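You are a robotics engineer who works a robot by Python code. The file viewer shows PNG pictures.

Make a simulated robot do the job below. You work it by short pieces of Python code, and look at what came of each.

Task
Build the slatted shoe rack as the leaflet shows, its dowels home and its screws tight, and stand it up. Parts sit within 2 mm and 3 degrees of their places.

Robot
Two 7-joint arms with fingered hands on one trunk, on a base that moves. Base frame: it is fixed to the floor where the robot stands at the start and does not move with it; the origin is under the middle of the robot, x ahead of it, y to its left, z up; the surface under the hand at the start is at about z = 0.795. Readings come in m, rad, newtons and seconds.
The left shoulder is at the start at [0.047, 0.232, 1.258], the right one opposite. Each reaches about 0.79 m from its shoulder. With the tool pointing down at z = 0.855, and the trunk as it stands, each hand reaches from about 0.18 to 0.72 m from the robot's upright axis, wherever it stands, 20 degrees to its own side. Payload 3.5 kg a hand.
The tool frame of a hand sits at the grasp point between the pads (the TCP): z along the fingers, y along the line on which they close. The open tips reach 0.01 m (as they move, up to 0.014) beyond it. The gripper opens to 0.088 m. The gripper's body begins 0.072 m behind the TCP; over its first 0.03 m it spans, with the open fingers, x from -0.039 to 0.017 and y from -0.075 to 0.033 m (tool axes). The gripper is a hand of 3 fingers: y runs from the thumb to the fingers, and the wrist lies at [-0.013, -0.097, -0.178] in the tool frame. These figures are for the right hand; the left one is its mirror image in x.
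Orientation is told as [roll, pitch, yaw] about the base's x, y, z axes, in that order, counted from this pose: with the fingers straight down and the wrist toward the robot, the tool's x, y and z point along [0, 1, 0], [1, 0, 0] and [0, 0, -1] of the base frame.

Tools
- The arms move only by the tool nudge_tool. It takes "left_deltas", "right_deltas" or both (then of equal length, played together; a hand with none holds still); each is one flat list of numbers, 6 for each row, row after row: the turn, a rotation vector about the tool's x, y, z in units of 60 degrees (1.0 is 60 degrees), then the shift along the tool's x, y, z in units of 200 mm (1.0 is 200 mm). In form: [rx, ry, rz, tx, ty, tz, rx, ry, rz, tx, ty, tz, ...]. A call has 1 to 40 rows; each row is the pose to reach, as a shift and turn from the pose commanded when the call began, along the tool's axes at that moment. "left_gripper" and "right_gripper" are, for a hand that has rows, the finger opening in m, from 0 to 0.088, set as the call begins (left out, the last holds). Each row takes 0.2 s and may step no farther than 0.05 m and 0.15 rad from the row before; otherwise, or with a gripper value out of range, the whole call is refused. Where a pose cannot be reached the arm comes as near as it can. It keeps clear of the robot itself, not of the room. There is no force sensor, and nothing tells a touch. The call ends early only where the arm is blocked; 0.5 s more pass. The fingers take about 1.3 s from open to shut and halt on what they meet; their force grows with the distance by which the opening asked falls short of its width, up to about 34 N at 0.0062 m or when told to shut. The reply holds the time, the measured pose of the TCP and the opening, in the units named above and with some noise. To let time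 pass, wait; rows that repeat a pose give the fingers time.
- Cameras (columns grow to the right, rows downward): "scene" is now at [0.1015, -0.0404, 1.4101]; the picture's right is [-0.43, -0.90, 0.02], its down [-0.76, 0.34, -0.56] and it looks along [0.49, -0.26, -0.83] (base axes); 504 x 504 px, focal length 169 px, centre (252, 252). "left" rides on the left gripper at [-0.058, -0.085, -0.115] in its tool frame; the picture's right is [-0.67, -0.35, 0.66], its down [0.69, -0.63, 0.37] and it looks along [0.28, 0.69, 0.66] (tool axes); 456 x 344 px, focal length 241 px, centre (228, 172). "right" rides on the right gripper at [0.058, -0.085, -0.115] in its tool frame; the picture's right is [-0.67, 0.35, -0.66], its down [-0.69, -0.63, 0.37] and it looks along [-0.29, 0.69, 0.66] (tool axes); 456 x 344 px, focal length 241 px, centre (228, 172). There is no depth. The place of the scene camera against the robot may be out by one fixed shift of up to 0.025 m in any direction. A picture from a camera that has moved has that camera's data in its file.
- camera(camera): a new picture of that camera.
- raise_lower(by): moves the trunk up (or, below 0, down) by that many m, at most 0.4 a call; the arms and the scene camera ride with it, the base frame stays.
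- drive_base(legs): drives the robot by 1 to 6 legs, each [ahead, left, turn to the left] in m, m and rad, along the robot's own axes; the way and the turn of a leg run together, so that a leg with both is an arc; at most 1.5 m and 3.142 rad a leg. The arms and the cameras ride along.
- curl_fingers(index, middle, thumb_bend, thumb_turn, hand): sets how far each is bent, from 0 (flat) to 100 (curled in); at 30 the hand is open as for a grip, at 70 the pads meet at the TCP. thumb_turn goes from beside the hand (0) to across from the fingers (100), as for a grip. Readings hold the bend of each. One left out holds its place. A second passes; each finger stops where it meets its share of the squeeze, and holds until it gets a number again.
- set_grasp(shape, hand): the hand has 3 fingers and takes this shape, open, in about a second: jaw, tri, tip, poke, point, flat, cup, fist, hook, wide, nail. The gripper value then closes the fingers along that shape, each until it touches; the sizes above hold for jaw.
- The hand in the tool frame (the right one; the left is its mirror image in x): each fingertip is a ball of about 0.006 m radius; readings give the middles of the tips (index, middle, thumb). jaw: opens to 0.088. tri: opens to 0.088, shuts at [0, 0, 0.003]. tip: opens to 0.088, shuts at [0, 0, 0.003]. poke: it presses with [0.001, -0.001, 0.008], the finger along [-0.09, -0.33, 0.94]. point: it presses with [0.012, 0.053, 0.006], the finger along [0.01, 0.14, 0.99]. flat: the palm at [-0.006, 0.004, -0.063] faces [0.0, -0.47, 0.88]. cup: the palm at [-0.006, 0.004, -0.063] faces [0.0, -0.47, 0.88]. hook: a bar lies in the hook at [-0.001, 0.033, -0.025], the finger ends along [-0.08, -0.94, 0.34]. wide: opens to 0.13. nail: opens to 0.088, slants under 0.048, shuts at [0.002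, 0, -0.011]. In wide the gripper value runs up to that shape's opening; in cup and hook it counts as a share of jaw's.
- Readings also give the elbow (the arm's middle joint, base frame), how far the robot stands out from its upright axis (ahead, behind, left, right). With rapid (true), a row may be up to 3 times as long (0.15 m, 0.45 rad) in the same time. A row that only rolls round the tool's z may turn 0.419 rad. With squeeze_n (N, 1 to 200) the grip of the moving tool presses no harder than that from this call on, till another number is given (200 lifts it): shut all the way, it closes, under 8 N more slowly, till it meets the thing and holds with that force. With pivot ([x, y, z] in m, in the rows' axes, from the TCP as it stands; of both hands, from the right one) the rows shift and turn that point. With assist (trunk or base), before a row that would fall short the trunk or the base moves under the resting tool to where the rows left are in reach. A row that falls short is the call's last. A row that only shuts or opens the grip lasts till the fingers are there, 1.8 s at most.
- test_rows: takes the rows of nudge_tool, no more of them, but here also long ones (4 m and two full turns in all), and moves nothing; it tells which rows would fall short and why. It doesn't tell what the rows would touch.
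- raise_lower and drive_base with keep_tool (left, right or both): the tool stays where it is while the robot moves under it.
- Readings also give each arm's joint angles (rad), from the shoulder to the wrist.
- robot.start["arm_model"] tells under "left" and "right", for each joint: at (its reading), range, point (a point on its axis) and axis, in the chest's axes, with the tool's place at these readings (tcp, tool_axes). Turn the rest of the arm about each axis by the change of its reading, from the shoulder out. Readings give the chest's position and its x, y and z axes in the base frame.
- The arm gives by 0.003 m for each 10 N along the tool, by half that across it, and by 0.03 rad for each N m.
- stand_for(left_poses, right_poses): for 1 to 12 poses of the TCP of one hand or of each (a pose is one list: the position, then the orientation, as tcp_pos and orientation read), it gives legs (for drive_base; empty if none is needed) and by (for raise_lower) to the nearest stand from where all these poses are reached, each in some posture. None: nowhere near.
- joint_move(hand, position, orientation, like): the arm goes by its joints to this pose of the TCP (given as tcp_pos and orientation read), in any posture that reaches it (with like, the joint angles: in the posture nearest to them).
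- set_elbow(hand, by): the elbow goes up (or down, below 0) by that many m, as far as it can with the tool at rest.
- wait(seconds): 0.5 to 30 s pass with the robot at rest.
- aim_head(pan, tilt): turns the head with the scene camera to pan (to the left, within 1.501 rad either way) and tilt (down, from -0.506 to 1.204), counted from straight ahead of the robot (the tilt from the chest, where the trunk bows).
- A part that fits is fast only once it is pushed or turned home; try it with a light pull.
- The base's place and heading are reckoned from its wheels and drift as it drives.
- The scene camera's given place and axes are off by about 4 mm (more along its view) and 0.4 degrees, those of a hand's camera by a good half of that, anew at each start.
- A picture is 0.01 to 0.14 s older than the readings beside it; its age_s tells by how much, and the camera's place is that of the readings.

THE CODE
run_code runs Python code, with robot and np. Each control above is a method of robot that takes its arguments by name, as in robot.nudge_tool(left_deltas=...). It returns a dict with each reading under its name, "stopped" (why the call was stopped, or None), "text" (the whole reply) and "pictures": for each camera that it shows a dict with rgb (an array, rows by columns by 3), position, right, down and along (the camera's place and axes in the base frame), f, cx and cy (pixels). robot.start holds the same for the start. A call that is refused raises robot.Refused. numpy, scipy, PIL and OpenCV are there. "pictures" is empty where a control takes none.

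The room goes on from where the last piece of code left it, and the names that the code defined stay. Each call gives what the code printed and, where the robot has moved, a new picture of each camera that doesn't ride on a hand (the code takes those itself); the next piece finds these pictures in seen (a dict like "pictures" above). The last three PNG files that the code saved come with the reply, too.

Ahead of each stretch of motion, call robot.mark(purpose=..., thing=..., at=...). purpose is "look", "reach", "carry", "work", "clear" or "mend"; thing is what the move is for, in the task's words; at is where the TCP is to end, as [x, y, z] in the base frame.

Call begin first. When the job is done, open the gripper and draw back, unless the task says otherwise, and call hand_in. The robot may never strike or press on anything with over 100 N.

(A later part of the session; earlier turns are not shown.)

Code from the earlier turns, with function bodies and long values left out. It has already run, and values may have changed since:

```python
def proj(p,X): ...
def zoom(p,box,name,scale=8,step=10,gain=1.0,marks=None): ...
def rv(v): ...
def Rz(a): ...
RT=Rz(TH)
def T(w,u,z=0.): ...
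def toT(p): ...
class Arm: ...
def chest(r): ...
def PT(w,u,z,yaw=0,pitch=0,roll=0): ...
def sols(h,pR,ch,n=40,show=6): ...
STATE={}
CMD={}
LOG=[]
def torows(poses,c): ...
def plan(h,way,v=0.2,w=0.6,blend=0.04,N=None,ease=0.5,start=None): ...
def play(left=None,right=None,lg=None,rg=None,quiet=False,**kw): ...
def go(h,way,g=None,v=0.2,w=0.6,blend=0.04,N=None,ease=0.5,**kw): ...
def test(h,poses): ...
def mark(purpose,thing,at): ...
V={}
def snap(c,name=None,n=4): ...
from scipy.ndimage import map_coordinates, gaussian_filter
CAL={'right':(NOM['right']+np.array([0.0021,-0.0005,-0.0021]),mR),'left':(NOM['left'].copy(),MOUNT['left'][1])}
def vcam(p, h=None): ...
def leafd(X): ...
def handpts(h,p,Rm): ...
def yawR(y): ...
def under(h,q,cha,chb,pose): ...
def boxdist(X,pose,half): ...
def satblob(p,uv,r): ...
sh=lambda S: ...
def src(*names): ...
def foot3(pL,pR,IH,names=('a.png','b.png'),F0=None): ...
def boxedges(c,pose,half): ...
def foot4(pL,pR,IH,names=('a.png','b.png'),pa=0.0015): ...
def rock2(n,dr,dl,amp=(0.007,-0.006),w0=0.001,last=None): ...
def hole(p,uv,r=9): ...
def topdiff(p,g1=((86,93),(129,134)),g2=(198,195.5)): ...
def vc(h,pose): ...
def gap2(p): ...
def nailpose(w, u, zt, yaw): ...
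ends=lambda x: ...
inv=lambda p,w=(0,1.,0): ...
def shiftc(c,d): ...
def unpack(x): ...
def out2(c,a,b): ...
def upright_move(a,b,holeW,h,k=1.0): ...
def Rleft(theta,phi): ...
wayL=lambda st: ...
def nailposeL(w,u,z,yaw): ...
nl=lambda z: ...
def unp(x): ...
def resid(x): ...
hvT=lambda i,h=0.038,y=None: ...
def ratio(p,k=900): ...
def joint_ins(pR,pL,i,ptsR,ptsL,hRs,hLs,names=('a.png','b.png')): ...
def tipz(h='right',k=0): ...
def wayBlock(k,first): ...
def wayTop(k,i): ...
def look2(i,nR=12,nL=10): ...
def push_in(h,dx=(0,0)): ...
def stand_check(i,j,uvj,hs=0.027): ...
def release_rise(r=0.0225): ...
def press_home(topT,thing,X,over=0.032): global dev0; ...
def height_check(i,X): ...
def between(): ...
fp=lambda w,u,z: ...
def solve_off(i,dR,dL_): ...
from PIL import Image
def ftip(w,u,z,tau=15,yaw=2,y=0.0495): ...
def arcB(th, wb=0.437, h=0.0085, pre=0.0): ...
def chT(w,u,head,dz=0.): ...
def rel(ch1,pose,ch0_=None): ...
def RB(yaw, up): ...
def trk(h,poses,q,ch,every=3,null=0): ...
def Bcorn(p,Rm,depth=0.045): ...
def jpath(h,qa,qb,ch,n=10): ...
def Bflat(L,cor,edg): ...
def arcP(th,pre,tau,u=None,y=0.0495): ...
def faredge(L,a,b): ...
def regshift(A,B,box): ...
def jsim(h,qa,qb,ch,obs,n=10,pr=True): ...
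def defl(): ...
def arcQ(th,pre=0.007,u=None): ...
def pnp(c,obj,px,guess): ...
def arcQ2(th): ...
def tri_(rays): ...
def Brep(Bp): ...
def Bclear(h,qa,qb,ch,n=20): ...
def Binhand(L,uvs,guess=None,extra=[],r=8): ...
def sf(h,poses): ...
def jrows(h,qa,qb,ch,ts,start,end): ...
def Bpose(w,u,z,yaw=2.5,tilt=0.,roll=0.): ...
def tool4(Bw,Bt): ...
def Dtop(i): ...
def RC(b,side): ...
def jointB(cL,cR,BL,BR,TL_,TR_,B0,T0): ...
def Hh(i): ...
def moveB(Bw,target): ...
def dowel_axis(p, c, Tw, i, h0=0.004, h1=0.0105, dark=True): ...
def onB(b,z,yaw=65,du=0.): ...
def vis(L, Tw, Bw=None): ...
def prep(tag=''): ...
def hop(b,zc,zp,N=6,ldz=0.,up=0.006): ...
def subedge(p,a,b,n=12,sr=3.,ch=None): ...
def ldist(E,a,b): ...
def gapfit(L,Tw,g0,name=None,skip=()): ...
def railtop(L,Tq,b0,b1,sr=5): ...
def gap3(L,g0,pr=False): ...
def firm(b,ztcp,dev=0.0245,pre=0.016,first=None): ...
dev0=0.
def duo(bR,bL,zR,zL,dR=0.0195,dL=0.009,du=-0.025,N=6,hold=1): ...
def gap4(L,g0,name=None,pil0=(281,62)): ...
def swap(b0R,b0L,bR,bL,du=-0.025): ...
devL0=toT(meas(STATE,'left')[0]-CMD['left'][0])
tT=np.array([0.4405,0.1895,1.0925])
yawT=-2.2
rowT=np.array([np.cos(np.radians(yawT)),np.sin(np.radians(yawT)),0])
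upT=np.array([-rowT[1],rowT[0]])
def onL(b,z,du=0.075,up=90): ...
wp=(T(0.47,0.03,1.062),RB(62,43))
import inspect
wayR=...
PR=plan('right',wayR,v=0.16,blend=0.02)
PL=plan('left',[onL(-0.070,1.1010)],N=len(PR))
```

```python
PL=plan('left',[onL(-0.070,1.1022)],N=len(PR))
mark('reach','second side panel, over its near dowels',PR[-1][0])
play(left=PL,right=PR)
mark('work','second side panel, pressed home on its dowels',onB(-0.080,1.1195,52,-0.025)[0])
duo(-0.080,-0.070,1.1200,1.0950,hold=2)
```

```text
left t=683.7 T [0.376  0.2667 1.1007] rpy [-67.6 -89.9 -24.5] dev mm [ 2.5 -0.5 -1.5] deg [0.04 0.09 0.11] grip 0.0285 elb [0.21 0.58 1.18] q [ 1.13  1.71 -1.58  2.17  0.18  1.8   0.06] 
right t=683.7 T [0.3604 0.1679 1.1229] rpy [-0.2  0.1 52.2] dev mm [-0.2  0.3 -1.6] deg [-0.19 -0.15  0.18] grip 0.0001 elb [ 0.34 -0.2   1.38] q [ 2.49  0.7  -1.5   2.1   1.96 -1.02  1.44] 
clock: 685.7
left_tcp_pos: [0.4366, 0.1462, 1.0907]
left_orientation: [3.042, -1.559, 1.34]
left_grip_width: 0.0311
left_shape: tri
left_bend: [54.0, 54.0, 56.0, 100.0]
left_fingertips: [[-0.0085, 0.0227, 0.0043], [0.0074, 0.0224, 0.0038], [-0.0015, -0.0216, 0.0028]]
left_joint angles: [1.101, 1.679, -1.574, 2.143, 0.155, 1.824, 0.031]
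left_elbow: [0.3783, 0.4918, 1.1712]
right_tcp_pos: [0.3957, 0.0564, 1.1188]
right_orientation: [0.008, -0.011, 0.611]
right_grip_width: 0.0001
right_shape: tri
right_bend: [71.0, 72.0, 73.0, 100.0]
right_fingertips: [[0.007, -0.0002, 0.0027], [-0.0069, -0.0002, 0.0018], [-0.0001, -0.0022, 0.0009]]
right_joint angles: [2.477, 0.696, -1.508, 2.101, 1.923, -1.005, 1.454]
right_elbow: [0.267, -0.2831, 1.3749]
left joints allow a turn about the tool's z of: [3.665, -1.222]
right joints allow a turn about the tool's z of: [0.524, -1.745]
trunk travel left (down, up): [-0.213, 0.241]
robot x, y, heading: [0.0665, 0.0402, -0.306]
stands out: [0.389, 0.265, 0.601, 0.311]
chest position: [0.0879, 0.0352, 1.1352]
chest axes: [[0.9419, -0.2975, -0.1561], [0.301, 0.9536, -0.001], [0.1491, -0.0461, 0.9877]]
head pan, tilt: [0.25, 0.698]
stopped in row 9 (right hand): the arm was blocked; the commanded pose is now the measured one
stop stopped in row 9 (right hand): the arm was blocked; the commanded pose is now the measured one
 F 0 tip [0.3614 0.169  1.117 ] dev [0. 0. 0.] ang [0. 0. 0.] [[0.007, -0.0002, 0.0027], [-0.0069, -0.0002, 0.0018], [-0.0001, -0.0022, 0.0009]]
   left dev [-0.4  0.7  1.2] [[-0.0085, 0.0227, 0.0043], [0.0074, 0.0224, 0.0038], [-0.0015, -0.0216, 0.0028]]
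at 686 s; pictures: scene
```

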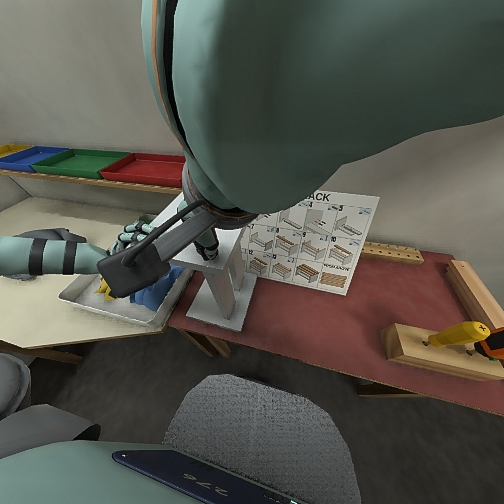

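```python
def swap2(b0R,b0L,bR,bL,du=-0.025):
    PR0=plan('right',[onB(b0R,1.129,52,du)],N=2); PL0=plan('left',[onL(b0L,1.1022)],N=2)
    PR0+=PR0[-1:]*1; PL0+=PL0[-1:]*1
    PR=plan('right',[onB((b0R+bR)/2,1.133,52,du),onB(bR,1.1255,52,du)],v=0.16,start=PR0[-1])
    PL=plan('left',[onL(bL,1.1022)],N=len(PR),start=PL0[-1])
    play(left=PL0+PL,right=PR0+PR)
mark('reach','second side panel, over its far dowels',onB(0.080,1.1255,52,-0.025)[0])
swap2(-0.080,-0.070,0.080,0.070)
mark('work','second side panel, pressed home on its dowels',onB(0.080,1.1195,52,-0.025)[0])
duo(0.080,0.070,1.1205,1.0950,dR=0.019,hold=2)
```

```text
left t=688.9 T [0.5153 0.2607 1.0984] rpy [-37.8 -89.6 -54.4] dev mm [ 2.  -1.1 -3.8] deg [0.32 0.23 0.05] grip 0.0284 elb [0.3  0.55 1.14] q [ 1.25  1.36 -1.51  1.64  0.24  1.82  0.3 ] 
right t=688.9 T [0.5219 0.1623 1.1253] rpy [-0.1  0.1 52.1] dev mm [ 1.4  0.8 -0.2] deg [-0.08 -0.01  0.12] grip 0.0001 elb [ 0.39 -0.2   1.31] q [ 2.21  0.66 -1.49  1.63  2.05 -1.09  0.9 ] 
 F 65 tip [0.5196 0.1622 1.1191] dev [-0.3  1.5 19.4] ang [ 0.9 -0.6 -0.1] [[0.007, -0.0002, 0.0027], [-0.0069, -0.0002, 0.0018], [-0.0001, -0.0022, 0.0009]]
   left dev [-0.6  0.8  4.5] [[-0.0079, 0.0246, 0.0038], [0.0067, 0.0247, 0.0035], [-0.0015, -0.0216, 0.0028]]
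at 691 s; pictures: scene
```

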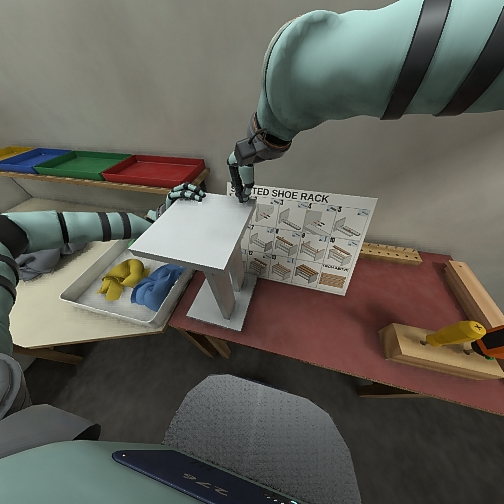

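```python
du=-0.025
PR0=plan('right',[onB(0.080,1.130,52,du)],N=3); PL0=plan('left',[onL(0.070,1.1035)],N=3)
PR0+=PR0[-1:]; PL0+=PL0[-1:]
PR=plan('right',[(T(0.505,0.105,1.152),RB(54,10)),(T(0.48,0.045,1.12),RB(59,30)),wp],v=0.16,blend=0.02,start=PR0[-1])
PL=plan('left',[onL(0,1.1030,0.068)],N=len(PR),start=PL0[-1])
mark('look','joint of the second side panel and the rails',wp[0])
play(left=PL0+PL,right=PR0+PR)
pr=snap('right','R73',n=24)
zoom(pr,(75,5,155,90),'a.png',scale=14,gain=2.0)
zoom(pr,(145,85,215,150),'b.png',scale=16,gain=2.0)
print(toT(pr['position']))
```

```text
left t=695.1 T [0.444  0.2579 1.0996] rpy [-35.1 -89.4 -57.3] dev mm [ 0.9  0.4 -3.4] deg [ 0.47  0.3  -0.12] grip 0.0287 elb [0.26 0.57 1.16] q [ 1.19  1.53 -1.53  1.93  0.24  1.76  0.19] 
right t=695.1 T [0.4704 0.0303 1.0607] rpy [ -0.1 -42.9  62.1] dev mm [ 0.4  0.3 -1.3] deg [-0.17 -0.01  0.01] grip 0.0001 elb [ 0.3  -0.42  1.14] q [ 1.21  1.28 -1.04  2.42  0.52 -0.39  1.23] 
[ 0.3514277  -0.06865226  1.0854    ]
at 695 s; pictures: scene, a.png, b.png
```

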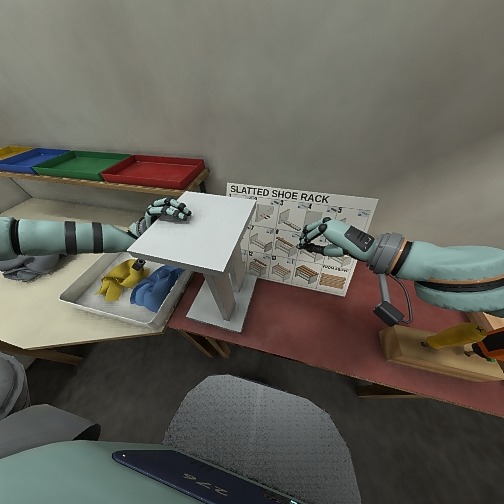

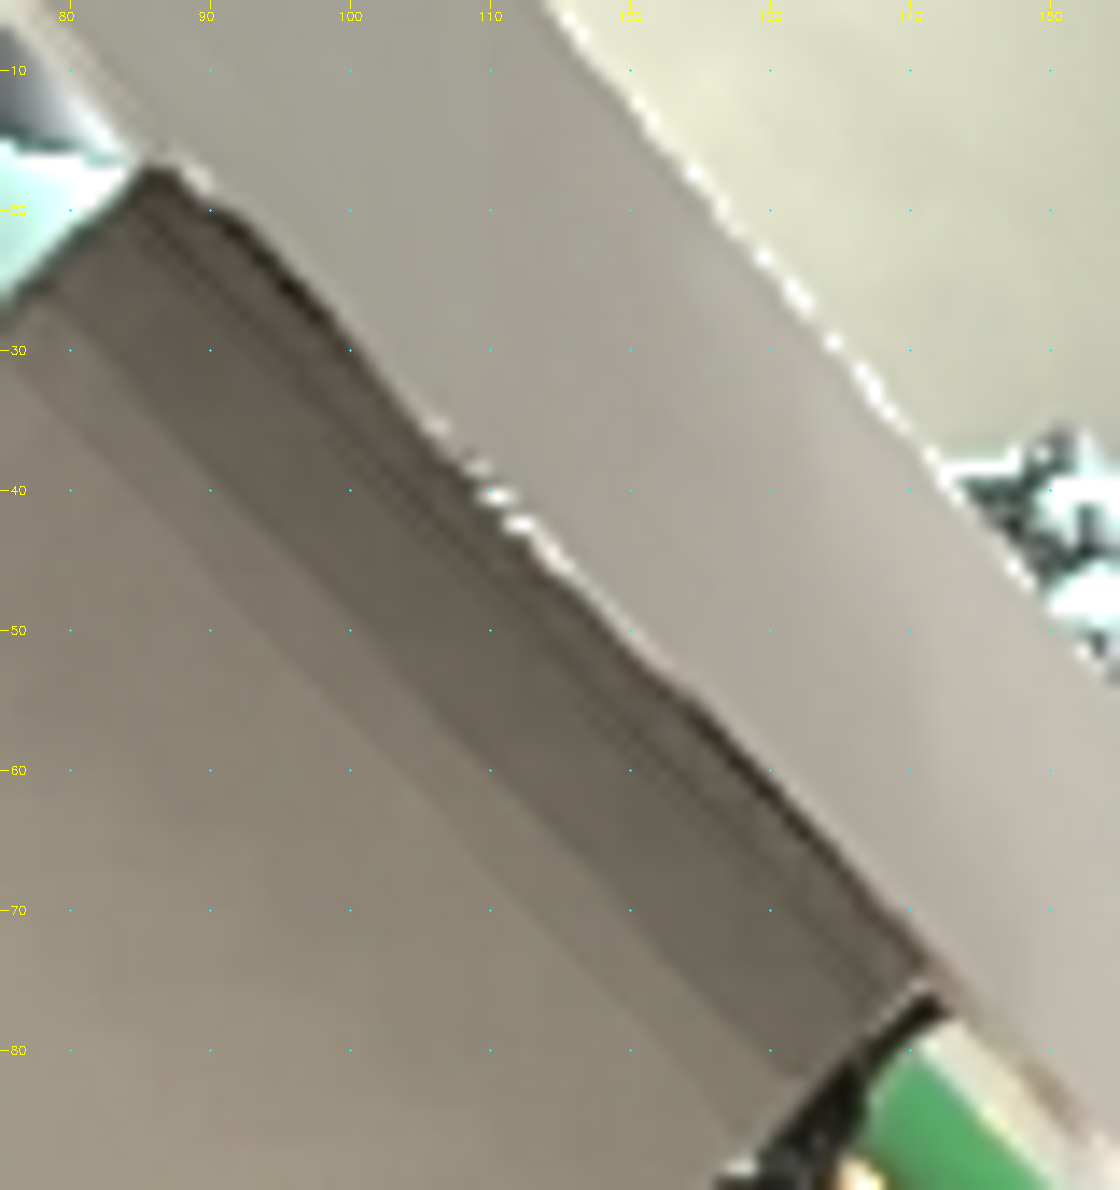

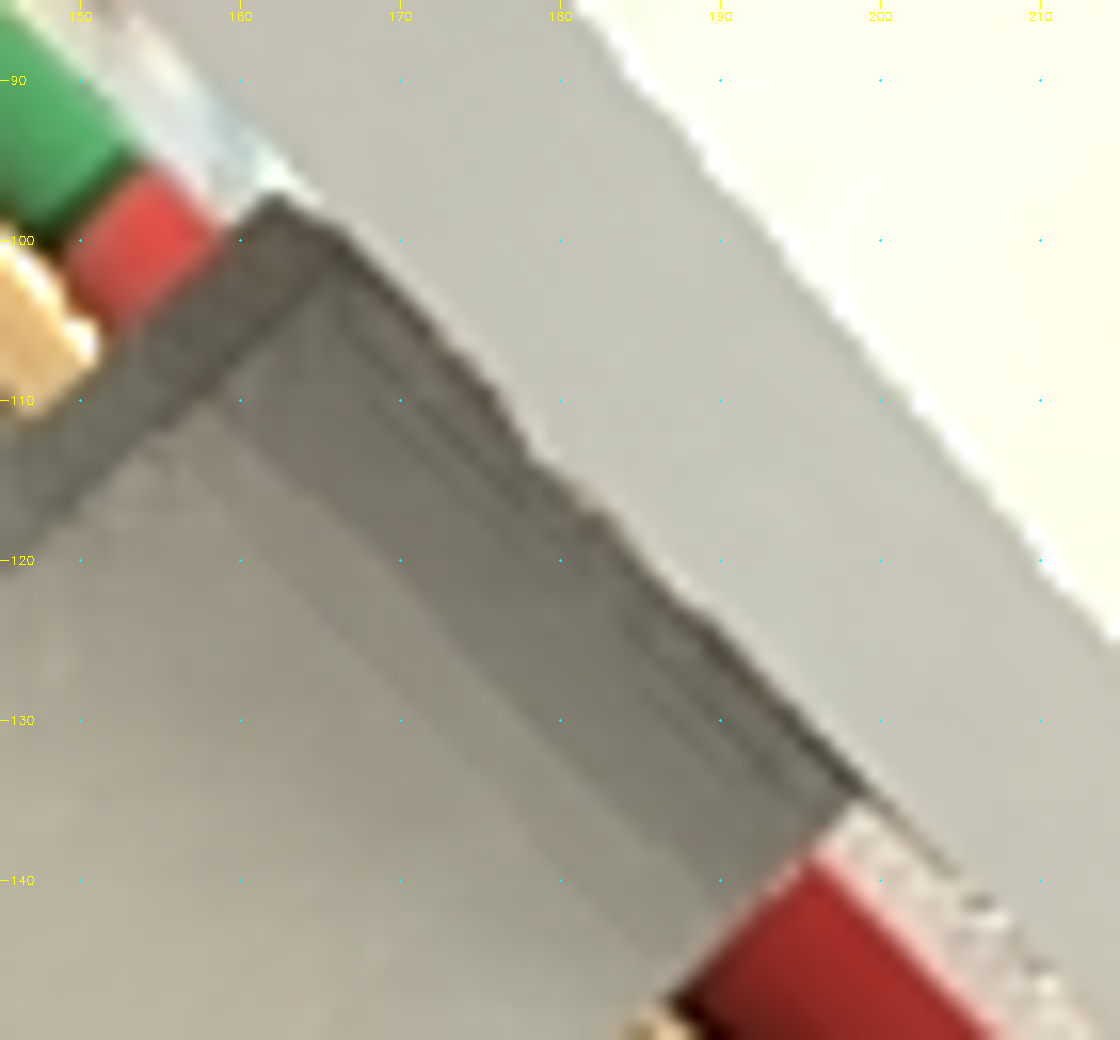

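```python
def rect(p,du,b0=-0.1,b1=0.1,z0=1.084,z1=1.116,sb=0.0002,sz=0.00005):
    bs=np.arange(b0,b1,sb); zs=np.arange(z1,z0,-sz)
    Bg,Zg=np.meshgrid(bs,zs)
    Wg=tT[0]+Bg*rowT[0]+du*upT[0]; Ug=tT[1]+Bg*rowT[1]+du*upT[1]
    X=np.stack([Wg,Ug,Zg],-1)@RT.T
    uv=proj(p,X); im=np.asarray(p['rgb'],float)
    out=np.stack([map_coordinates(im[...,k],[uv[...,1]-0.5,uv[...,0]-0.5],order=3,mode='nearest') for k in range(3)],-1)
    return out,bs,zs
ims=[]
for nme in('R72','R73'):
    o_,bs,zs=rect(V[nme],-0.009,z0=1.084,z1=1.104); ims.append(o_)
Image.fromarray(np.clip(np.vstack(ims)*2,0,255).astype(np.uint8)).save('a.png')
print([k for k in V if k[0]=='R'][-40:])
```

```text
['R34', 'R35', 'R36', 'R37', 'R38', 'R39', 'R40', 'R41', 'R42', 'R43', 'R44', 'R45', 'R46', 'R47', 'R48', 'R49', 'R50', 'R51', 'R52', 'R53', 'R54', 'R55', 'R56', 'R57', 'R58', 'R59', 'R60', 'R61', 'R62', 'R63', 'R64', 'R65', 'R66', 'R67', 'R68', 'R69', 'R70', 'R71', 'R72', 'R73']
at 695 s; pictures: a.png
```

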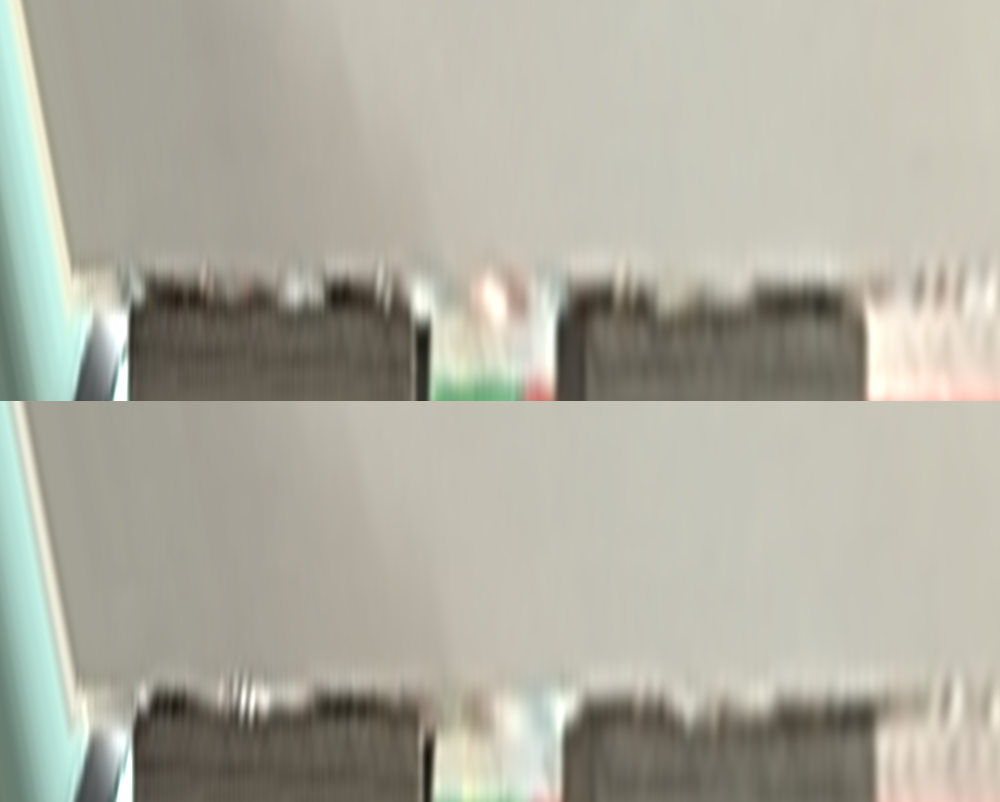

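```python
def JW(b,du,z): return T(tT[0]+b*rowT[0]+du*upT[0],tT[1]+b*rowT[1]+du*upT[1],z)
Bbox=(JW(0,0.0363,1.1015),RT@Rz(np.radians(yawT)) if False else RT@rv([0,0,np.radians(yawT)])); Bhalf=np.array([0.095,0.085,0.009])
for (cw_,cu_,yw_,up_) in [(0.36,0.0,62,43),(0.36,0.02,50,43),(0.37,0.02,55,50),(0.38,0.03,70,65),(0.38,0.03,70,72),(0.39,0.04,75,72),(0.36,0.03,62,72),(0.36,0.01,55,35)]:
    Rm=RB(yw_,up_); cpos=T(cw_,cu_,1.092); tcp=cpos-Rm@CAL['right'][0]
    c_=vc('right',(tcp,Rm)); uv=proj(c_,[JW(b,-0.009,1.0925) for b in(-0.075,-0.017,0.017,0.075)])
    d=min(boxdist(x,Bbox,Bhalf)-r_ for x,r_ in handpts('right',tcp,Rm))
    print((cw_,cu_,yw_,up_),'tcp',toT(tcp).round(3),'uv',uv.round(0).tolist(),'slope %.2f'%((uv[3,1]-uv[0,1])/(uv[3,0]-uv[0,0])),'clear %.3f'%d)
```

```text
(0.36, 0.0, 62, 43) tcp [0.48  0.098 1.065] uv [[74.0, 9.0], [151.0, 88.0], [181.0, 120.0], [220.0, 160.0]] slope 1.04 clear 0.025
(0.36, 0.02, 50, 43) tcp [0.498 0.09  1.065] uv [[-6.0, -76.0], [112.0, 48.0], [151.0, 88.0], [194.0, 133.0]] slope 1.04 clear 0.030
(0.37, 0.02, 55, 50) tcp [0.502 0.104 1.082] uv [[-24.0, -36.0], [95.0, 79.0], [136.0, 119.0], [183.0, 164.0]] slope 0.97 clear 0.021
(0.38, 0.03, 70, 65) tcp [0.485 0.143 1.12 ] uv [[-15.0, 87.0], [92.0, 176.0], [135.0, 211.0], [188.0, 255.0]] slope 0.83 clear -0.005
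(0.38, 0.03, 70, 72) tcp [0.484 0.139 1.137] uv [[-55.0, 111.0], [64.0, 202.0], [110.0, 237.0], [168.0, 281.0]] slope 0.76 clear 0.012
(0.39, 0.04, 75, 72) tcp [0.484 0.158 1.137] uv [[-50.0, 115.0], [74.0, 209.0], [124.0, 247.0], [187.0, 295.0]] slope 0.76 clear 0.012
(0.36, 0.03, 62, 72) tcp [0.478 0.123 1.137] uv [[-59.0, 108.0], [58.0, 197.0], [101.0, 230.0], [153.0, 269.0]] slope 0.76 clear 0.016
(0.36, 0.01, 55, 35) tcp [0.488 0.088 1.045] uv [[61.0, -69.0], [155.0, 37.0], [189.0, 75.0], [229.0, 120.0]] slope 1.13 clear 0.028
at 695 s; pictures: none, as the robot has not moved
```

```python
for (cw_,cu_,yw_,up_) in [(0.365,0.005,66,33),(0.37,0.01,70,35),(0.37,0.02,70,35),(0.37,0.03,72,36),(0.37,0.03,68,36)]:
    Rm=RB(yw_,up_); cpos=T(cw_,cu_,1.092); tcp=cpos-Rm@CAL['right'][0]
    c_=vc('right',(tcp,Rm)); uv=proj(c_,[JW(b,-0.009,1.0925) for b in(-0.075,-0.017,0.017,0.075)])
    d=min(boxdist(x,Bbox,Bhalf)-r_ for x,r_ in handpts('right',tcp,Rm))
    print((cw_,cu_,yw_,up_),'tcp',toT(tcp).round(3),'uv',uv.round(0).tolist(),'slope %.2f'%((uv[3,1]-uv[0,1])/(uv[3,0]-uv[0,0])),'clear %.3f'%d,[ (toT(x).round(3).tolist(),r_) for x,r_ in handpts('right',tcp,Rm)][:4])
c_=vcam(V['R73']); print(toT(c_['position']),toT(V['R73']['position']))
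```

```text
(0.365, 0.005, 66, 33) tcp [0.475 0.104 1.04 ] uv [[122.0, -16.0], [194.0, 67.0], [223.0, 101.0], [261.0, 144.0]] slope 1.15 clear 0.010 [([0.475, 0.104, 1.04], 0.015), ([0.476, 0.107, 1.09], 0.022), ([0.453, 0.055, 1.059], 0.022), ([0.462, 0.056, 1.116], 0.035)]
(0.37, 0.01, 70, 35) tcp [0.473 0.118 1.045] uv [[126.0, 5.0], [197.0, 84.0], [227.0, 118.0], [266.0, 162.0]] slope 1.12 clear -0.002 [([0.473, 0.118, 1.045], 0.015), ([0.474, 0.12, 1.095], 0.022), ([0.455, 0.067, 1.062], 0.022), ([0.463, 0.067, 1.119], 0.035)]
(0.37, 0.02, 70, 35) tcp [0.473 0.128 1.045] uv [[126.0, 4.0], [200.0, 88.0], [231.0, 122.0], [271.0, 167.0]] slope 1.12 clear -0.012 [([0.473, 0.128, 1.045], 0.015), ([0.474, 0.13, 1.095], 0.022), ([0.455, 0.077, 1.062], 0.022), ([0.463, 0.077, 1.119], 0.035)]
(0.37, 0.03, 72, 36) tcp [0.47  0.143 1.048] uv [[131.0, 17.0], [207.0, 101.0], [238.0, 137.0], [279.0, 182.0]] slope 1.11 clear -0.022 [([0.47, 0.143, 1.048], 0.015), ([0.47, 0.143, 1.098], 0.022), ([0.453, 0.091, 1.063], 0.022), ([0.461, 0.09, 1.12], 0.035)]
(0.37, 0.03, 68, 36) tcp [0.477 0.135 1.048] uv [[113.0, -3.0], [194.0, 88.0], [227.0, 124.0], [268.0, 169.0]] slope 1.11 clear -0.019 [([0.477, 0.135, 1.048], 0.015), ([0.478, 0.136, 1.098], 0.022), ([0.457, 0.085, 1.063], 0.022), ([0.465, 0.083, 1.12], 0.035)]
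[ 0.35036253 -0.06702527  1.08826692] [ 0.3514277  -0.06865226  1.0854    ]
at 695 s; pictures: none, as the robot has not moved
```

```python
Rm=RB(63,37); cpos=T(0.36,0.0,1.0925); tcp=cpos-Rm@CAL['right'][0]
print(toT(tcp),min(boxdist(x,Bbox,Bhalf)-r_ for x,r_ in handpts('right',tcp,Rm)))
mark('look','joint of the second side panel and the rails',tcp)
go('right',[(tcp,Rm)],v=0.12)
pr=snap('right','R74',n=24); c_=vcam(pr); print(toT(c_['position']))
Image.fromarray(np.clip(pr['rgb']*1.3,0,255).astype(np.uint8)).resize((1368,1032),Image.BICUBIC).save('r.png')
uv=proj(c_,[JW(b,-0.009,1.0925) for b in(-0.075,-0.017,0.017,0.075)]); print(uv)
o_,bs,zs=rect(c_,-0.009,z0=1.084,z1=1.104,sz=0.0001)
Image.fromarray(np.clip(o_*2,0,255).astype(np.uint8)).save('a.png')
```

```text
[0.47654334 0.09634756 1.05043497] 0.021103217899702743
right t=696.8 T [0.4766 0.0977 1.0494] rpy [ -0.1 -36.9  63.2] dev mm [ 0.   1.4 -1. ] deg [-0.13 -0.04  0.17] grip 0.0001 elb [ 0.37 -0.36  1.14] q [ 1.42  1.03 -1.18  2.31  0.68 -0.62  1.24] 
[0.36011111 0.00120966 1.0914013 ]
[[102.57087814  -8.92614021]
 [175.36064056  72.08826273]
 [204.80000171 104.85402796]
 [241.99468058 146.25139761]]
at 697 s; pictures: scene, r.png, a.png
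```

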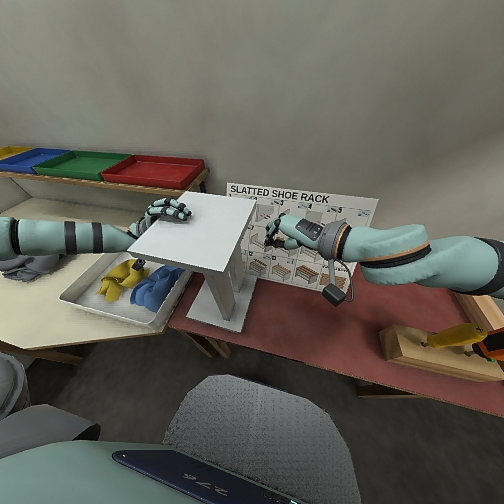

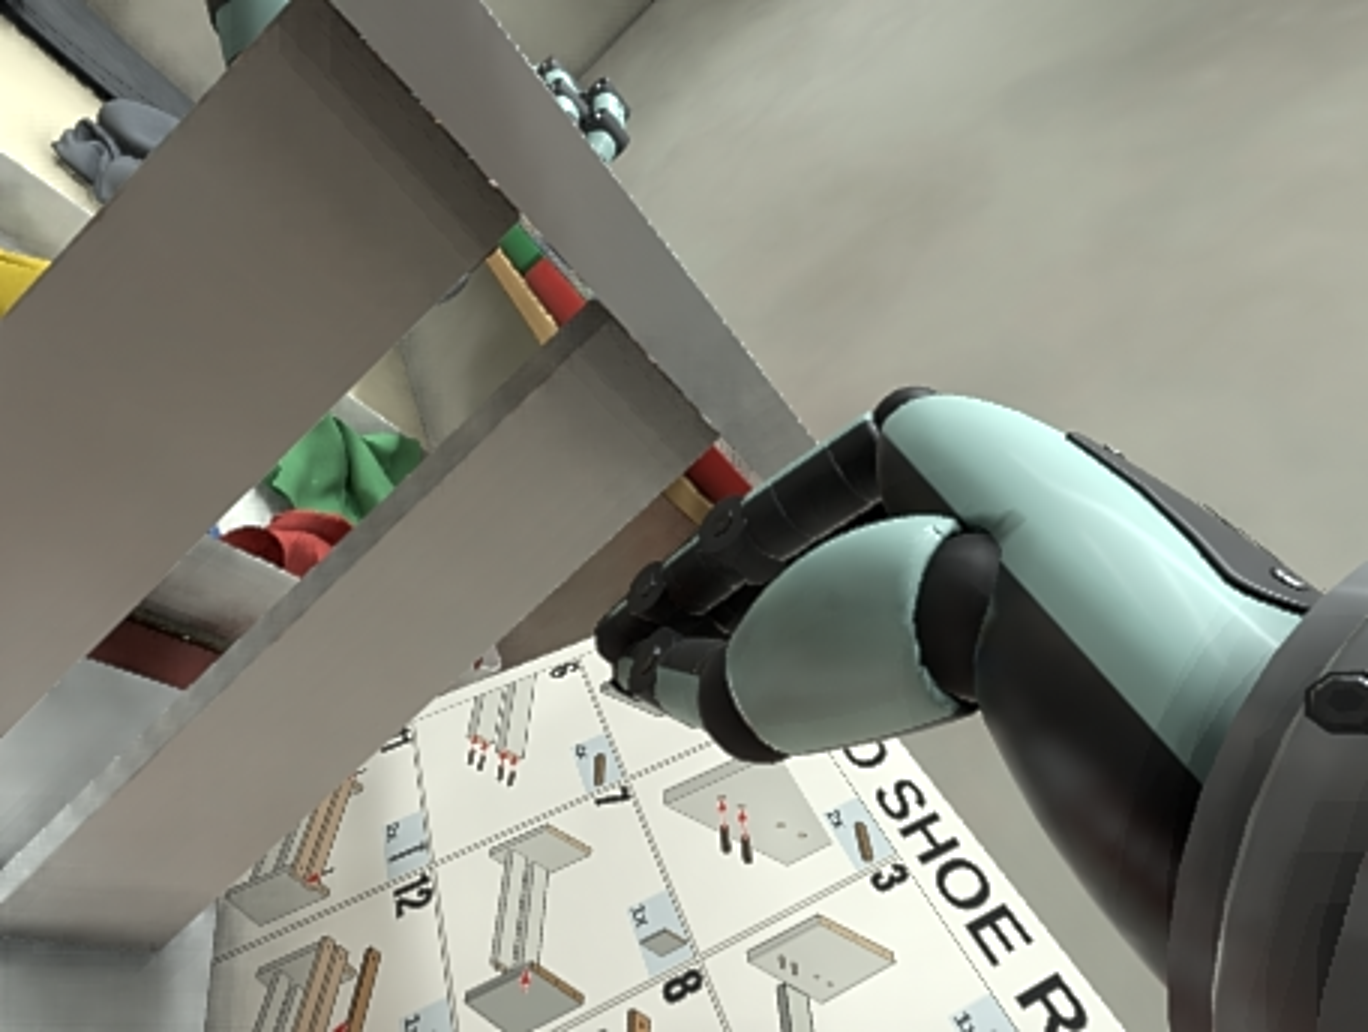

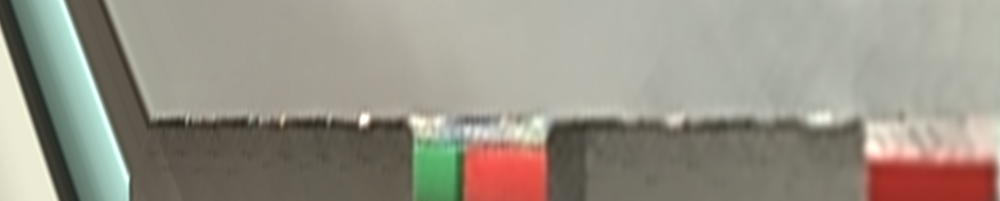

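```python
zoom(pr,(105,0,185,85),'a.png',scale=13,gain=2.0)
zoom(pr,(180,85,255,165),'b.png',scale=14,gain=2.0)
```

```text
at 697 s; pictures: a.png, b.png
```

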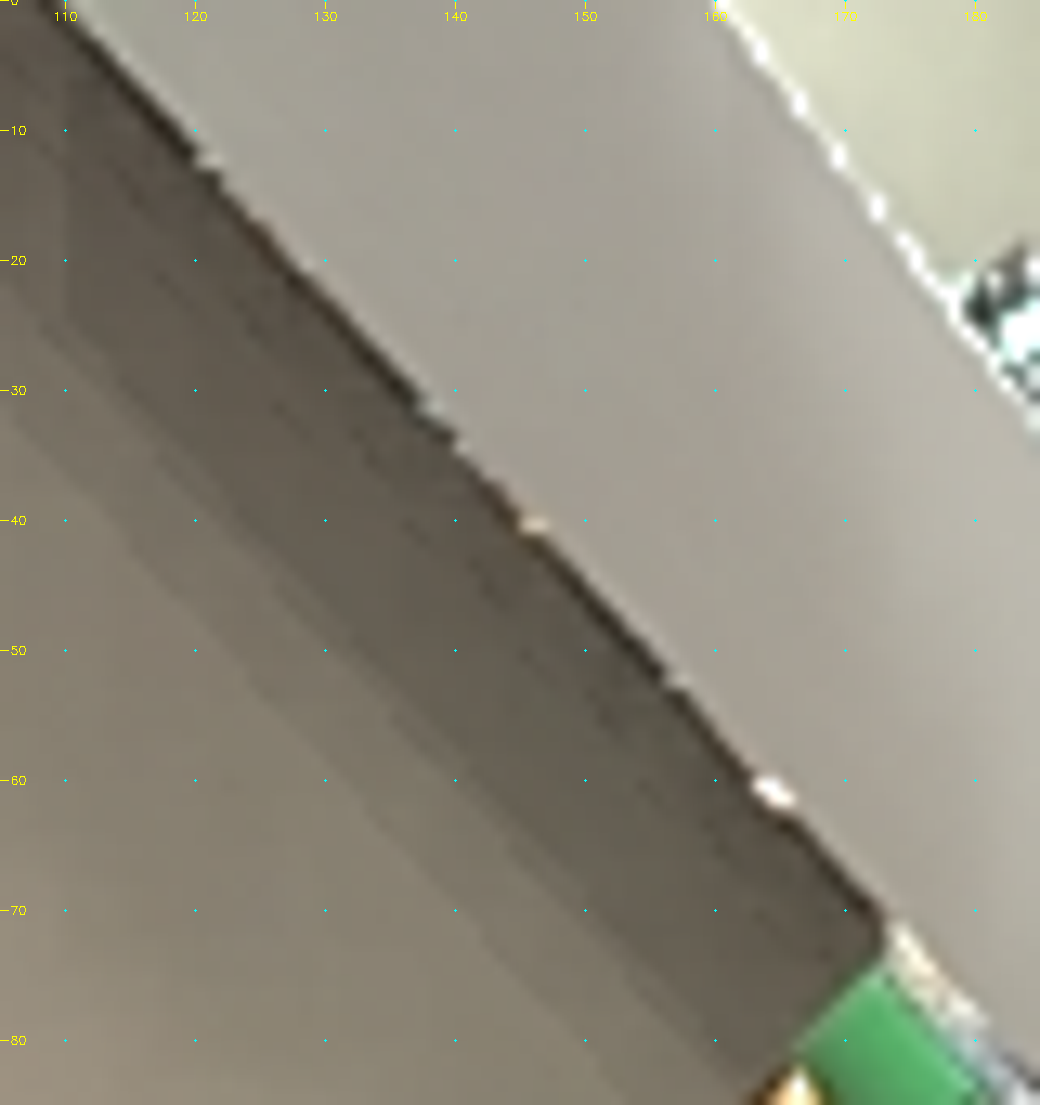

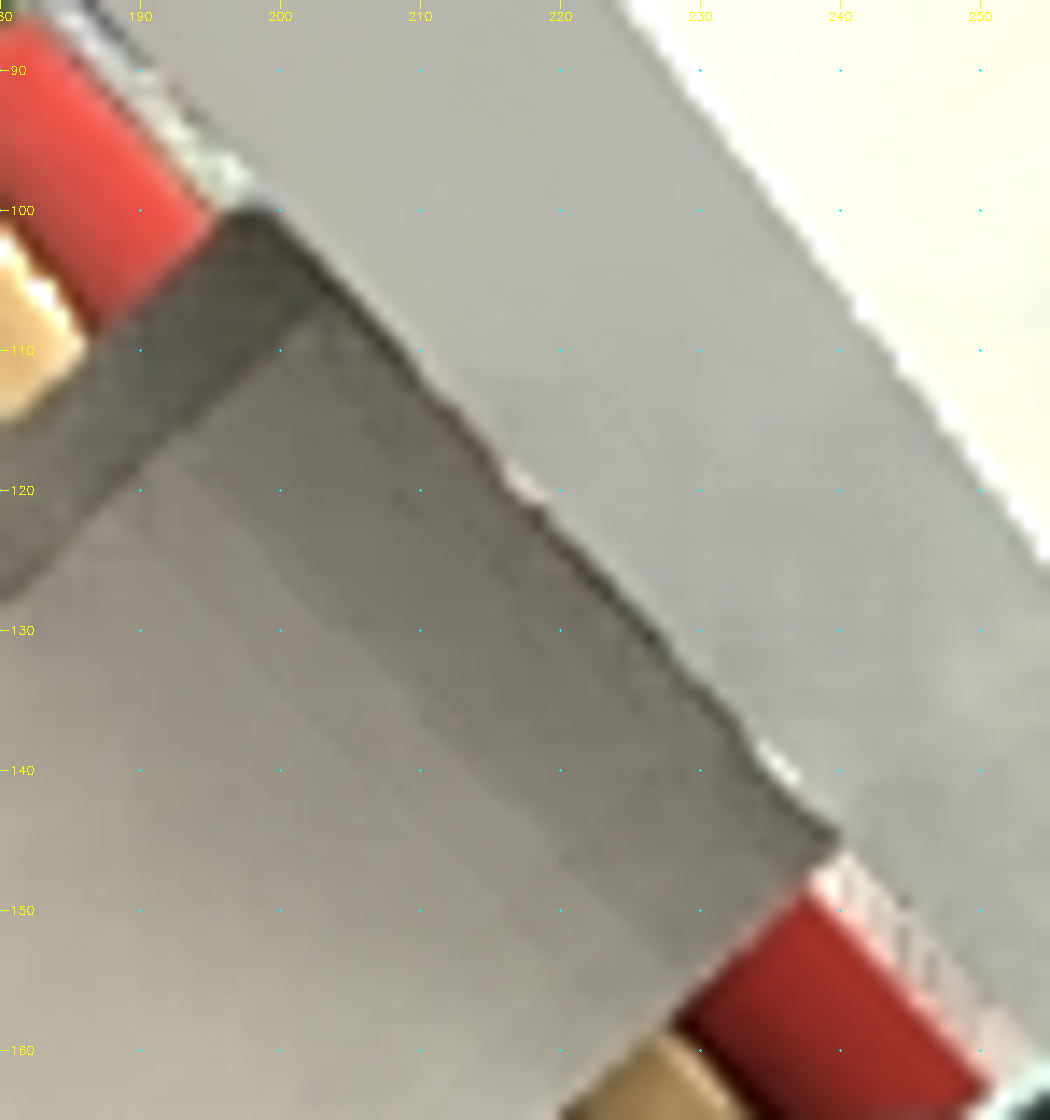

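```python
import pprint
def tipP(th,du=0.085,k=1.0,z0=1.1015,dw=0.,yawadd=0.):
    P0=JW(0,-0.0487,0.7955); ax=T(rowT[0],rowT[1],0); M=rv(ax*np.radians(th))
    p=P0+M@(JW(dw,du,z0)-P0); return p,RB(-90+yawT+yawadd,90-k*th)
ch=chest(STATE); qL=np.array(STATE['left_joint angles']); print(toT(ch[0]))
for k in(1.0,0.85):
    print(k); trk('left',[tipP(t,k=k) for t in np.linspace(0,90,31)],qL,ch,every=3)
sols('left',tipP(90),ch);
```

```text
[0.07414779 0.0581182  1.1383    ]
1.0
   0 [0.444 0.274 1.102] e0.000 [ 1.17  1.55 -1.52  1.9   0.2   1.83  0.19] m0.62 elb [0.25 0.57 1.16] wr [0.46 0.45 1.  ]
   3 [0.442 0.225 1.119] e0.000 [ 1.32  1.57 -1.54  2.02  0.32  1.5   0.34] m0.49 elb [0.26 0.57 1.18] wr [0.46 0.42 1.05]
   6 [0.44  0.173 1.128] e0.000 [ 1.46  1.54 -1.55  2.12  0.42  1.17  0.49] m0.40 elb [0.27 0.56 1.2 ] wr [0.46 0.37 1.09]
   9 [0.438 0.121 1.129] e0.000 [ 1.6   1.46 -1.56  2.17  0.5   0.86  0.64] m0.34 elb [0.3  0.54 1.21] wr [0.46 0.32 1.12]
   12 [0.436 0.069 1.122] e0.000 [ 1.74  1.33 -1.59  2.19  0.56  0.59  0.77] m0.32 elb [0.33 0.52 1.22] wr [0.46 0.27 1.15]
   15 [0.434 0.019 1.106] e0.000 [ 1.88  1.16 -1.65  2.16  0.61  0.37  0.9 ] m0.35 elb [0.36 0.47 1.24] wr [0.45 0.21 1.16]
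   18 [ 0.432 -0.028  1.084] e0.000 [ 2.02  0.97 -1.74  2.09  0.66  0.22  1.01] m0.42 elb [0.39 0.42 1.27] wr [0.45 0.15 1.17]
   21 [ 0.43  -0.071  1.054] e0.000 [ 2.16  0.76 -1.84  1.98  0.7   0.15  1.11] m0.53 elb [0.4  0.35 1.3 ] wr [0.45 0.1  1.17]
   24 [ 0.429 -0.109  1.017] e0.000 [ 2.29  0.52 -1.97  1.83  0.74  0.16  1.2 ] m0.59 elb [0.39 0.27 1.32] wr [0.45 0.04 1.16]
   27 [ 0.428 -0.14   0.975] e0.000 [ 2.41  0.25 -2.12  1.66  0.75  0.26  1.32] m0.45 elb [0.37 0.19 1.32] wr [ 0.45 -0.02  1.14]
   30 [ 0.427 -0.165  0.929] e0.000 [ 2.5  -0.04 -2.28  1.44  0.73  0.41  1.47] m0.29 elb [0.33 0.11 1.3 ] wr [ 0.44 -0.07  1.11]
0.85
   0 [0.444 0.274 1.102] e0.000 [ 1.17  1.55 -1.52  1.9   0.2   1.83  0.19] m0.62 elb [0.25 0.57 1.16] wr [0.46 0.45 1.  ]
   3 [0.442 0.225 1.119] e0.000 [ 1.31  1.56 -1.54  2.02  0.33  1.52  0.32] m0.49 elb [0.26 0.57 1.18] wr [0.46 0.41 1.05]
   6 [0.44  0.173 1.128] e0.000 [ 1.44  1.53 -1.55  2.11  0.44  1.21  0.44] m0.40 elb [0.27 0.56 1.19] wr [0.46 0.37 1.08]
   9 [0.438 0.121 1.129] e0.000 [ 1.56  1.44 -1.55  2.17  0.54  0.92  0.53] m0.35 elb [0.3  0.54 1.2 ] wr [0.46 0.32 1.11]
   12 [0.436 0.069 1.122] e0.000 [ 1.66  1.32 -1.56  2.19  0.65  0.66  0.61] m0.33 elb [0.33 0.52 1.21] wr [0.46 0.27 1.13]
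   15 [0.434 0.019 1.106] e0.000 [ 1.75  1.16 -1.58  2.16  0.75  0.43  0.66] m0.35 elb [0.36 0.48 1.22] wr [0.45 0.22 1.14]
   18 [ 0.432 -0.028  1.084] e0.000 [ 1.82  0.99 -1.6   2.11  0.83  0.23  0.72] m0.41 elb [0.39 0.43 1.22] wr [0.45 0.16 1.14]
   21 [ 0.43  -0.071  1.054] e0.000 [ 1.89  0.81 -1.64  2.02  0.88  0.1   0.77] m0.50 elb [0.41 0.38 1.23] wr [0.45 0.11 1.14]
   24 [ 0.429 -0.109  1.017] e0.000 [ 1.98  0.63 -1.73  1.9   0.93  0.03  0.83] m0.62 elb [0.42 0.32 1.24] wr [0.45 0.06 1.13]
   27 [ 0.428 -0.14   0.975] e0.000 [ 2.08  0.43 -1.86  1.75  0.97  0.04  0.89] m0.71 elb [0.42 0.26 1.25] wr [0.45 0.01 1.11]
   30 [ 0.427 -0.165  0.929] e0.000 [ 2.2   0.2  -2.03  1.58  1.01  0.13  0.97] m0.54 elb [0.4  0.19 1.26] wr [ 0.44 -0.03  1.08]
   q [ 1.55  0.14 -1.18  1.45  1.68 -1.19  0.31] marg 0.54 elb [0.42 0.22 1.09] wr [ 0.44 -0.07  1.11]
   q [ 2.37  0.06 -2.12  1.45  0.1   0.31  1.99] marg 0.44 elb [0.36 0.14 1.29] wr [ 0.44 -0.07  1.11]
   q [ 2.5  -0.04 -2.28  1.44 -2.21 -0.41 -1.46] marg 0.29 elb [0.33 0.11 1.3 ] wr [ 0.44 -0.07  1.11]
   q [ 1.54  0.13 -1.17  1.45 -2.13  1.21  2.79] marg 0.21 elb [0.42 0.22 1.08] wr [ 0.44 -0.07  1.11]
at 697 s; pictures: none, as the robot has not moved
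```

```python
chN,leg=chT(0.07,-0.13,0); print(leg,toT(chN[0]))
print('slat pick +90'); sols('right',PT(0.556,-0.517,0.835,90),chN,show=3)
print('slat pick -90'); sols('right',PT(0.556,-0.517,0.835,-90),chN,show=3)
print('slat place near'); sols('right',PT(0.364,-0.03,0.972,0),chN,show=3)
print('slat place far'); sols('right',PT(0.50,-0.03,0.972,0),chN,show=3)
Rsc=rv(T(0,1,0)*np.radians(-5))@yawR(30)
print('screw'); sols('right',(T(0.752,-0.25,0.83),Rsc),chN,show=2); sols('right',(T(0.752,-0.40,0.83),Rsc),chN,show=2)
print('screw set A'); sols('right',PT(0.37,0.131,0.995,60),chN,show=2)
print('driver pick left'); sols('left',PT(0.4045,-0.372,0.965,-90),chN,show=3)
print('driver use left A near'); sols('left',PT(0.37,0.131,1.15,-90),chN,show=3)
print('driver use left B far'); sols('left',PT(0.495,-0.167,1.15,-90),chN,show=3)
```

```text
(np.float64(0.01980913138850238), np.float64(-0.18773941107694417), np.float64(0.009294027160963947)) [ 0.09220839 -0.12959078  1.1383    ]
slat pick +90
   q [ 1.14  1.37 -1.38  1.28 -1.1   1.35  1.02] marg 1.19 elb [ 0.31 -0.62  1.13] wr [ 0.57 -0.61  1.01]
   q [ 0.64  1.06 -0.32  1.26  2.36 -1.89 -0.89] marg 0.50 elb [ 0.28 -0.61  1.02] wr [ 0.57 -0.61  1.01]
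   q [ 1.58  0.21  2.1   1.28 -0.31 -2.45 -1.84] marg 0.41 elb [ 0.45 -0.37  1.09] wr [ 0.57 -0.61  1.01]
slat pick -90
   q [ 1.68  1.18 -2.02  1.76 -2.4   1.67 -1.06] marg 0.47 elb [ 0.37 -0.56  1.19] wr [ 0.54 -0.42  1.01]
   q [ 0.77  1.02 -0.69  1.75  2.66  2.67 -2.09] marg 0.20 elb [ 0.31 -0.59  1.02] wr [ 0.54 -0.42  1.01]
   q [ 0.76 -0.21  0.67  1.74 -0.36 -2.07  1.55] marg 0.19 elb [ 0.31 -0.29  0.9 ] wr [ 0.54 -0.42  1.01]
slat place near
   q [ 2.46  0.21 -1.69  2.12 -2.14  1.5  -1.12] marg 0.39 elb [ 0.36 -0.24  1.34] wr [ 0.27 -0.04  1.15]
   q [ 2.43  0.22 -1.67  2.12  1.87 -1.54  2.9 ] marg 0.10 elb [ 0.37 -0.24  1.33] wr [ 0.27 -0.04  1.15]
   q [ 1.78  0.15 -1.28  2.12  2.15 -2.62 -2.98] marg 0.02 elb [ 0.44 -0.27  1.15] wr [ 0.27 -0.04  1.15]
slat place far
   q [ 2.32  0.33 -1.85  1.82 -2.15  1.32 -1.45] marg 0.65 elb [ 0.4  -0.28  1.31] wr [ 0.4  -0.04  1.15]
   q [ 2.04  0.37 -1.58  1.82  1.7  -1.7   2.49] marg 0.52 elb [ 0.44 -0.31  1.24] wr [ 0.4  -0.04  1.15]
screw
   q [ 1.26  0.65 -1.12  1.09  1.32 -0.83  0.45] marg 1.05 elb [ 0.42 -0.46  1.05] wr [ 0.66 -0.31  1.  ]
   q [ 1.03  0.41 -0.47  1.08  1.04 -1.17  0.26] marg 0.81 elb [ 0.4  -0.42  0.98] wr [ 0.66 -0.31  1.  ]
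   q [ 1.04  0.8  -0.74  1.04  1.53 -0.94 -0.04] marg 1.00 elb [ 0.38 -0.52  1.03] wr [ 0.66 -0.46  1.  ]
   q [ 0.91  0.51 -0.11  1.03  1.18 -1.29 -0.13] marg 0.91 elb [ 0.37 -0.47  0.97] wr [ 0.66 -0.46  1.  ]
screw set A
   q [ 2.35  0.1  -1.62  1.66 -1.97  0.84 -2.1 ] marg 0.50 elb [ 0.38 -0.21  1.3 ] wr [0.33 0.04 1.17]
   q [ 1.89  0.04 -1.25  1.65  1.49 -1.42  1.47] marg 0.44 elb [ 0.42 -0.23  1.18] wr [0.33 0.04 1.17]
driver pick left
   q [ 1.62  0.07 -1.14  1.52  1.64 -1.28  0.54] marg 0.47 elb [0.43 0.01 1.1 ] wr [ 0.42 -0.28  1.14]
   q [ 2.54  0.03 -2.08  1.52  0.18  0.27  2.11] marg 0.42 elb [ 0.34 -0.06  1.32] wr [ 0.42 -0.28  1.14]
   q [ 2.66 -0.05 -2.2   1.52 -2.19 -0.37 -1.35] marg 0.30 elb [ 0.31 -0.09  1.33] wr [ 0.42 -0.28  1.14]
driver use left A near
   q [ 0.04  1.87  0.66  2.11 -1.06  1.67  1.84] marg 0.40 elb [0.17 0.39 1.23] wr [0.38 0.23 1.33]
   q [ 0.85  2.11 -0.27  2.17 -0.82  1.53  1.68] marg 0.35 elb [0.14 0.37 1.29] wr [0.38 0.23 1.33]
   q [ 1.56  1.98 -0.91  2.21 -0.99  1.61  1.8 ] marg 0.31 elb [0.16 0.39 1.25] wr [0.38 0.23 1.33]
driver use left B far
   q [ 1.74  0.7  -0.84  1.69  2.34 -1.64  0.35] marg 0.52 elb [0.44 0.18 1.2 ] wr [ 0.51 -0.07  1.33]
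   q [ 1.94  0.83 -1.15  1.69 -1.45  1.36  2.52] marg 0.48 elb [0.42 0.2  1.26] wr [ 0.51 -0.07  1.33]
at 697 s; pictures: none, as the robot has not moved
```

```python
def ease(n): 
    s=np.linspace(0,1,n+1)[1:]; return 0.5*(s+ (1-np.cos(np.pi*s))/2)
arc=[tipP(90*s,z0=1.1030) for s in ease(30)]
r=robot.test_rows(left_deltas=torows(CMD['left'],[tipP(0,z0=1.103)]+arc)) if False else test('left',[tipP(0,z0=1.103)]+arc)
waitR=(T(0.50,-0.335,1.10),RB(75,0))
PR=plan('right',[(T(0.47,-0.05,1.075),RB(64,30)),waitR],v=0.22,blend=0.06); print(len(PR))
r=test('right',PR)
trk('right',PR,np.array(STATE['right_joint angles']),chest(STATE));
```

```text
left hand would fall short: row 17, 18, 19, 20, 21, 22, 23, 24, 25, 26, 27, 28, 29, 30, 31 (row 17: the arm would meet the other arm; short by 0.014 m and 0.035 rad; the last pose is in reach with the trunk moved by 0.05 m; with assist the robot looks for a place from which the rows are in reach)
left fingertips at the last pose, as now bent (base frame): [[0.348, -0.3, 0.919], [0.36, -0.305, 0.92], [0.367, -0.262, 0.92]]
13
every row is in reach
right fingertips at the last pose, as now bent (base frame): [[0.375, -0.462, 1.098], [0.387, -0.471, 1.099], [0.38, -0.469, 1.1]]
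   0 [0.476 0.088 1.052] e0.000 [ 1.42  1.06 -1.18  2.31  0.69 -0.59  1.22] m0.20 elb [ 0.37 -0.37  1.14] wr [ 0.4  -0.08  1.14]
   3 [ 0.472 -0.015  1.069] e0.000 [ 1.83  1.5  -1.64  2.37  1.11 -0.13  0.72] m0.14 elb [ 0.28 -0.42  1.25] wr [ 0.41 -0.18  1.17]
   6 [ 0.479 -0.14   1.083] e0.000 [ 2.65  1.67 -2.55  2.15 -0.4   0.6   1.77] m0.02 elb [ 0.2  -0.43  1.3 ] wr [ 0.43 -0.29  1.22]
   9 [ 0.493 -0.265  1.094] e0.000 [ 2.67  1.73 -2.55  1.79 -0.8   1.23  1.59] m0.02 elb [ 0.19 -0.44  1.29] wr [ 0.47 -0.38  1.26]
   12 [ 0.5   -0.335  1.1  ] e0.000 [ 2.63  1.67 -2.55  1.55 -0.92  1.51  1.36] m0.02 elb [ 0.2  -0.43  1.3 ] wr [ 0.49 -0.43  1.28]
at 697 s; pictures: scene
```

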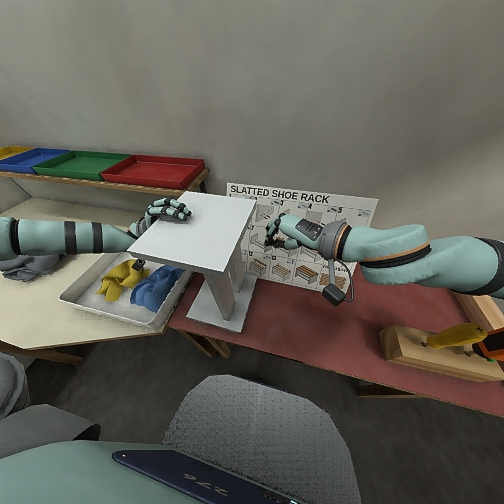

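```python
waitR=(T(0.52,-0.335,1.06),RB(60,0))
PR=plan('right',[(T(0.475,0.02,1.05),RB(58,20)),(T(0.49,-0.10,1.055),RB(52,0)),waitR],v=0.22,blend=0.05); print(len(PR))
r=test('right',PR)
trk('right',PR,np.array(STATE['right_joint angles']),chest(STATE),every=2);
print(min(boxdist(x,Bbox,Bhalf)-r_ for P_ in PR for x,r_ in handpts('right',*P_)), min(leafd(x)-r_ for P_ in PR for x,r_ in handpts('right',*P_)))
```

```text
14
every row is in reach
right fingertips at the last pose, as now bent (base frame): [[0.396, -0.467, 1.058], [0.405, -0.478, 1.059], [0.398, -0.474, 1.06]]
   0 [0.476 0.091 1.05 ] e0.000 [ 1.44  1.05 -1.19  2.31  0.71 -0.61  1.23] m0.20 elb [ 0.37 -0.36  1.15] wr [ 0.4  -0.08  1.14]
   2 [0.476 0.048 1.05 ] e0.000 [ 1.63  1.21 -1.34  2.34  1.   -0.6   1.13] m0.17 elb [ 0.35 -0.38  1.2 ] wr [ 0.4  -0.1   1.17]
   4 [ 0.48  -0.018  1.052] e0.000 [ 1.9   1.38 -1.57  2.32  1.53 -0.61  0.75] m0.20 elb [ 0.31 -0.4   1.26] wr [ 0.41 -0.14  1.2 ]
   6 [ 0.49  -0.097  1.055] e0.000 [ 1.99  1.51 -1.65  2.21  2.02 -0.83  0.38] m0.30 elb [ 0.27 -0.42  1.27] wr [ 0.44 -0.19  1.23]
   8 [ 0.5   -0.181  1.057] e0.000 [ 1.92  1.67 -1.64  2.09  2.31 -0.97 -0.02] m0.43 elb [ 0.23 -0.44  1.26] wr [ 0.45 -0.27  1.23]
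   10 [ 0.511 -0.264  1.058] e0.000 [ 1.85  1.77 -1.64  1.89  2.57 -1.13 -0.38] m0.29 elb [ 0.2  -0.45  1.25] wr [ 0.47 -0.35  1.24]
   12 [ 0.519 -0.327  1.06 ] e0.000 [ 1.81  1.79 -1.65  1.69  2.74 -1.29 -0.59] m0.12 elb [ 0.2  -0.46  1.24] wr [ 0.48 -0.42  1.24]
   13 [ 0.52  -0.335  1.06 ] e0.000 [ 1.81  1.79 -1.65  1.66  2.77 -1.31 -0.61] m0.10 elb [ 0.2  -0.46  1.24] wr [ 0.48 -0.43  1.24]
0.025588548405024954 0.13792718859016687
at 697 s; pictures: scene
```

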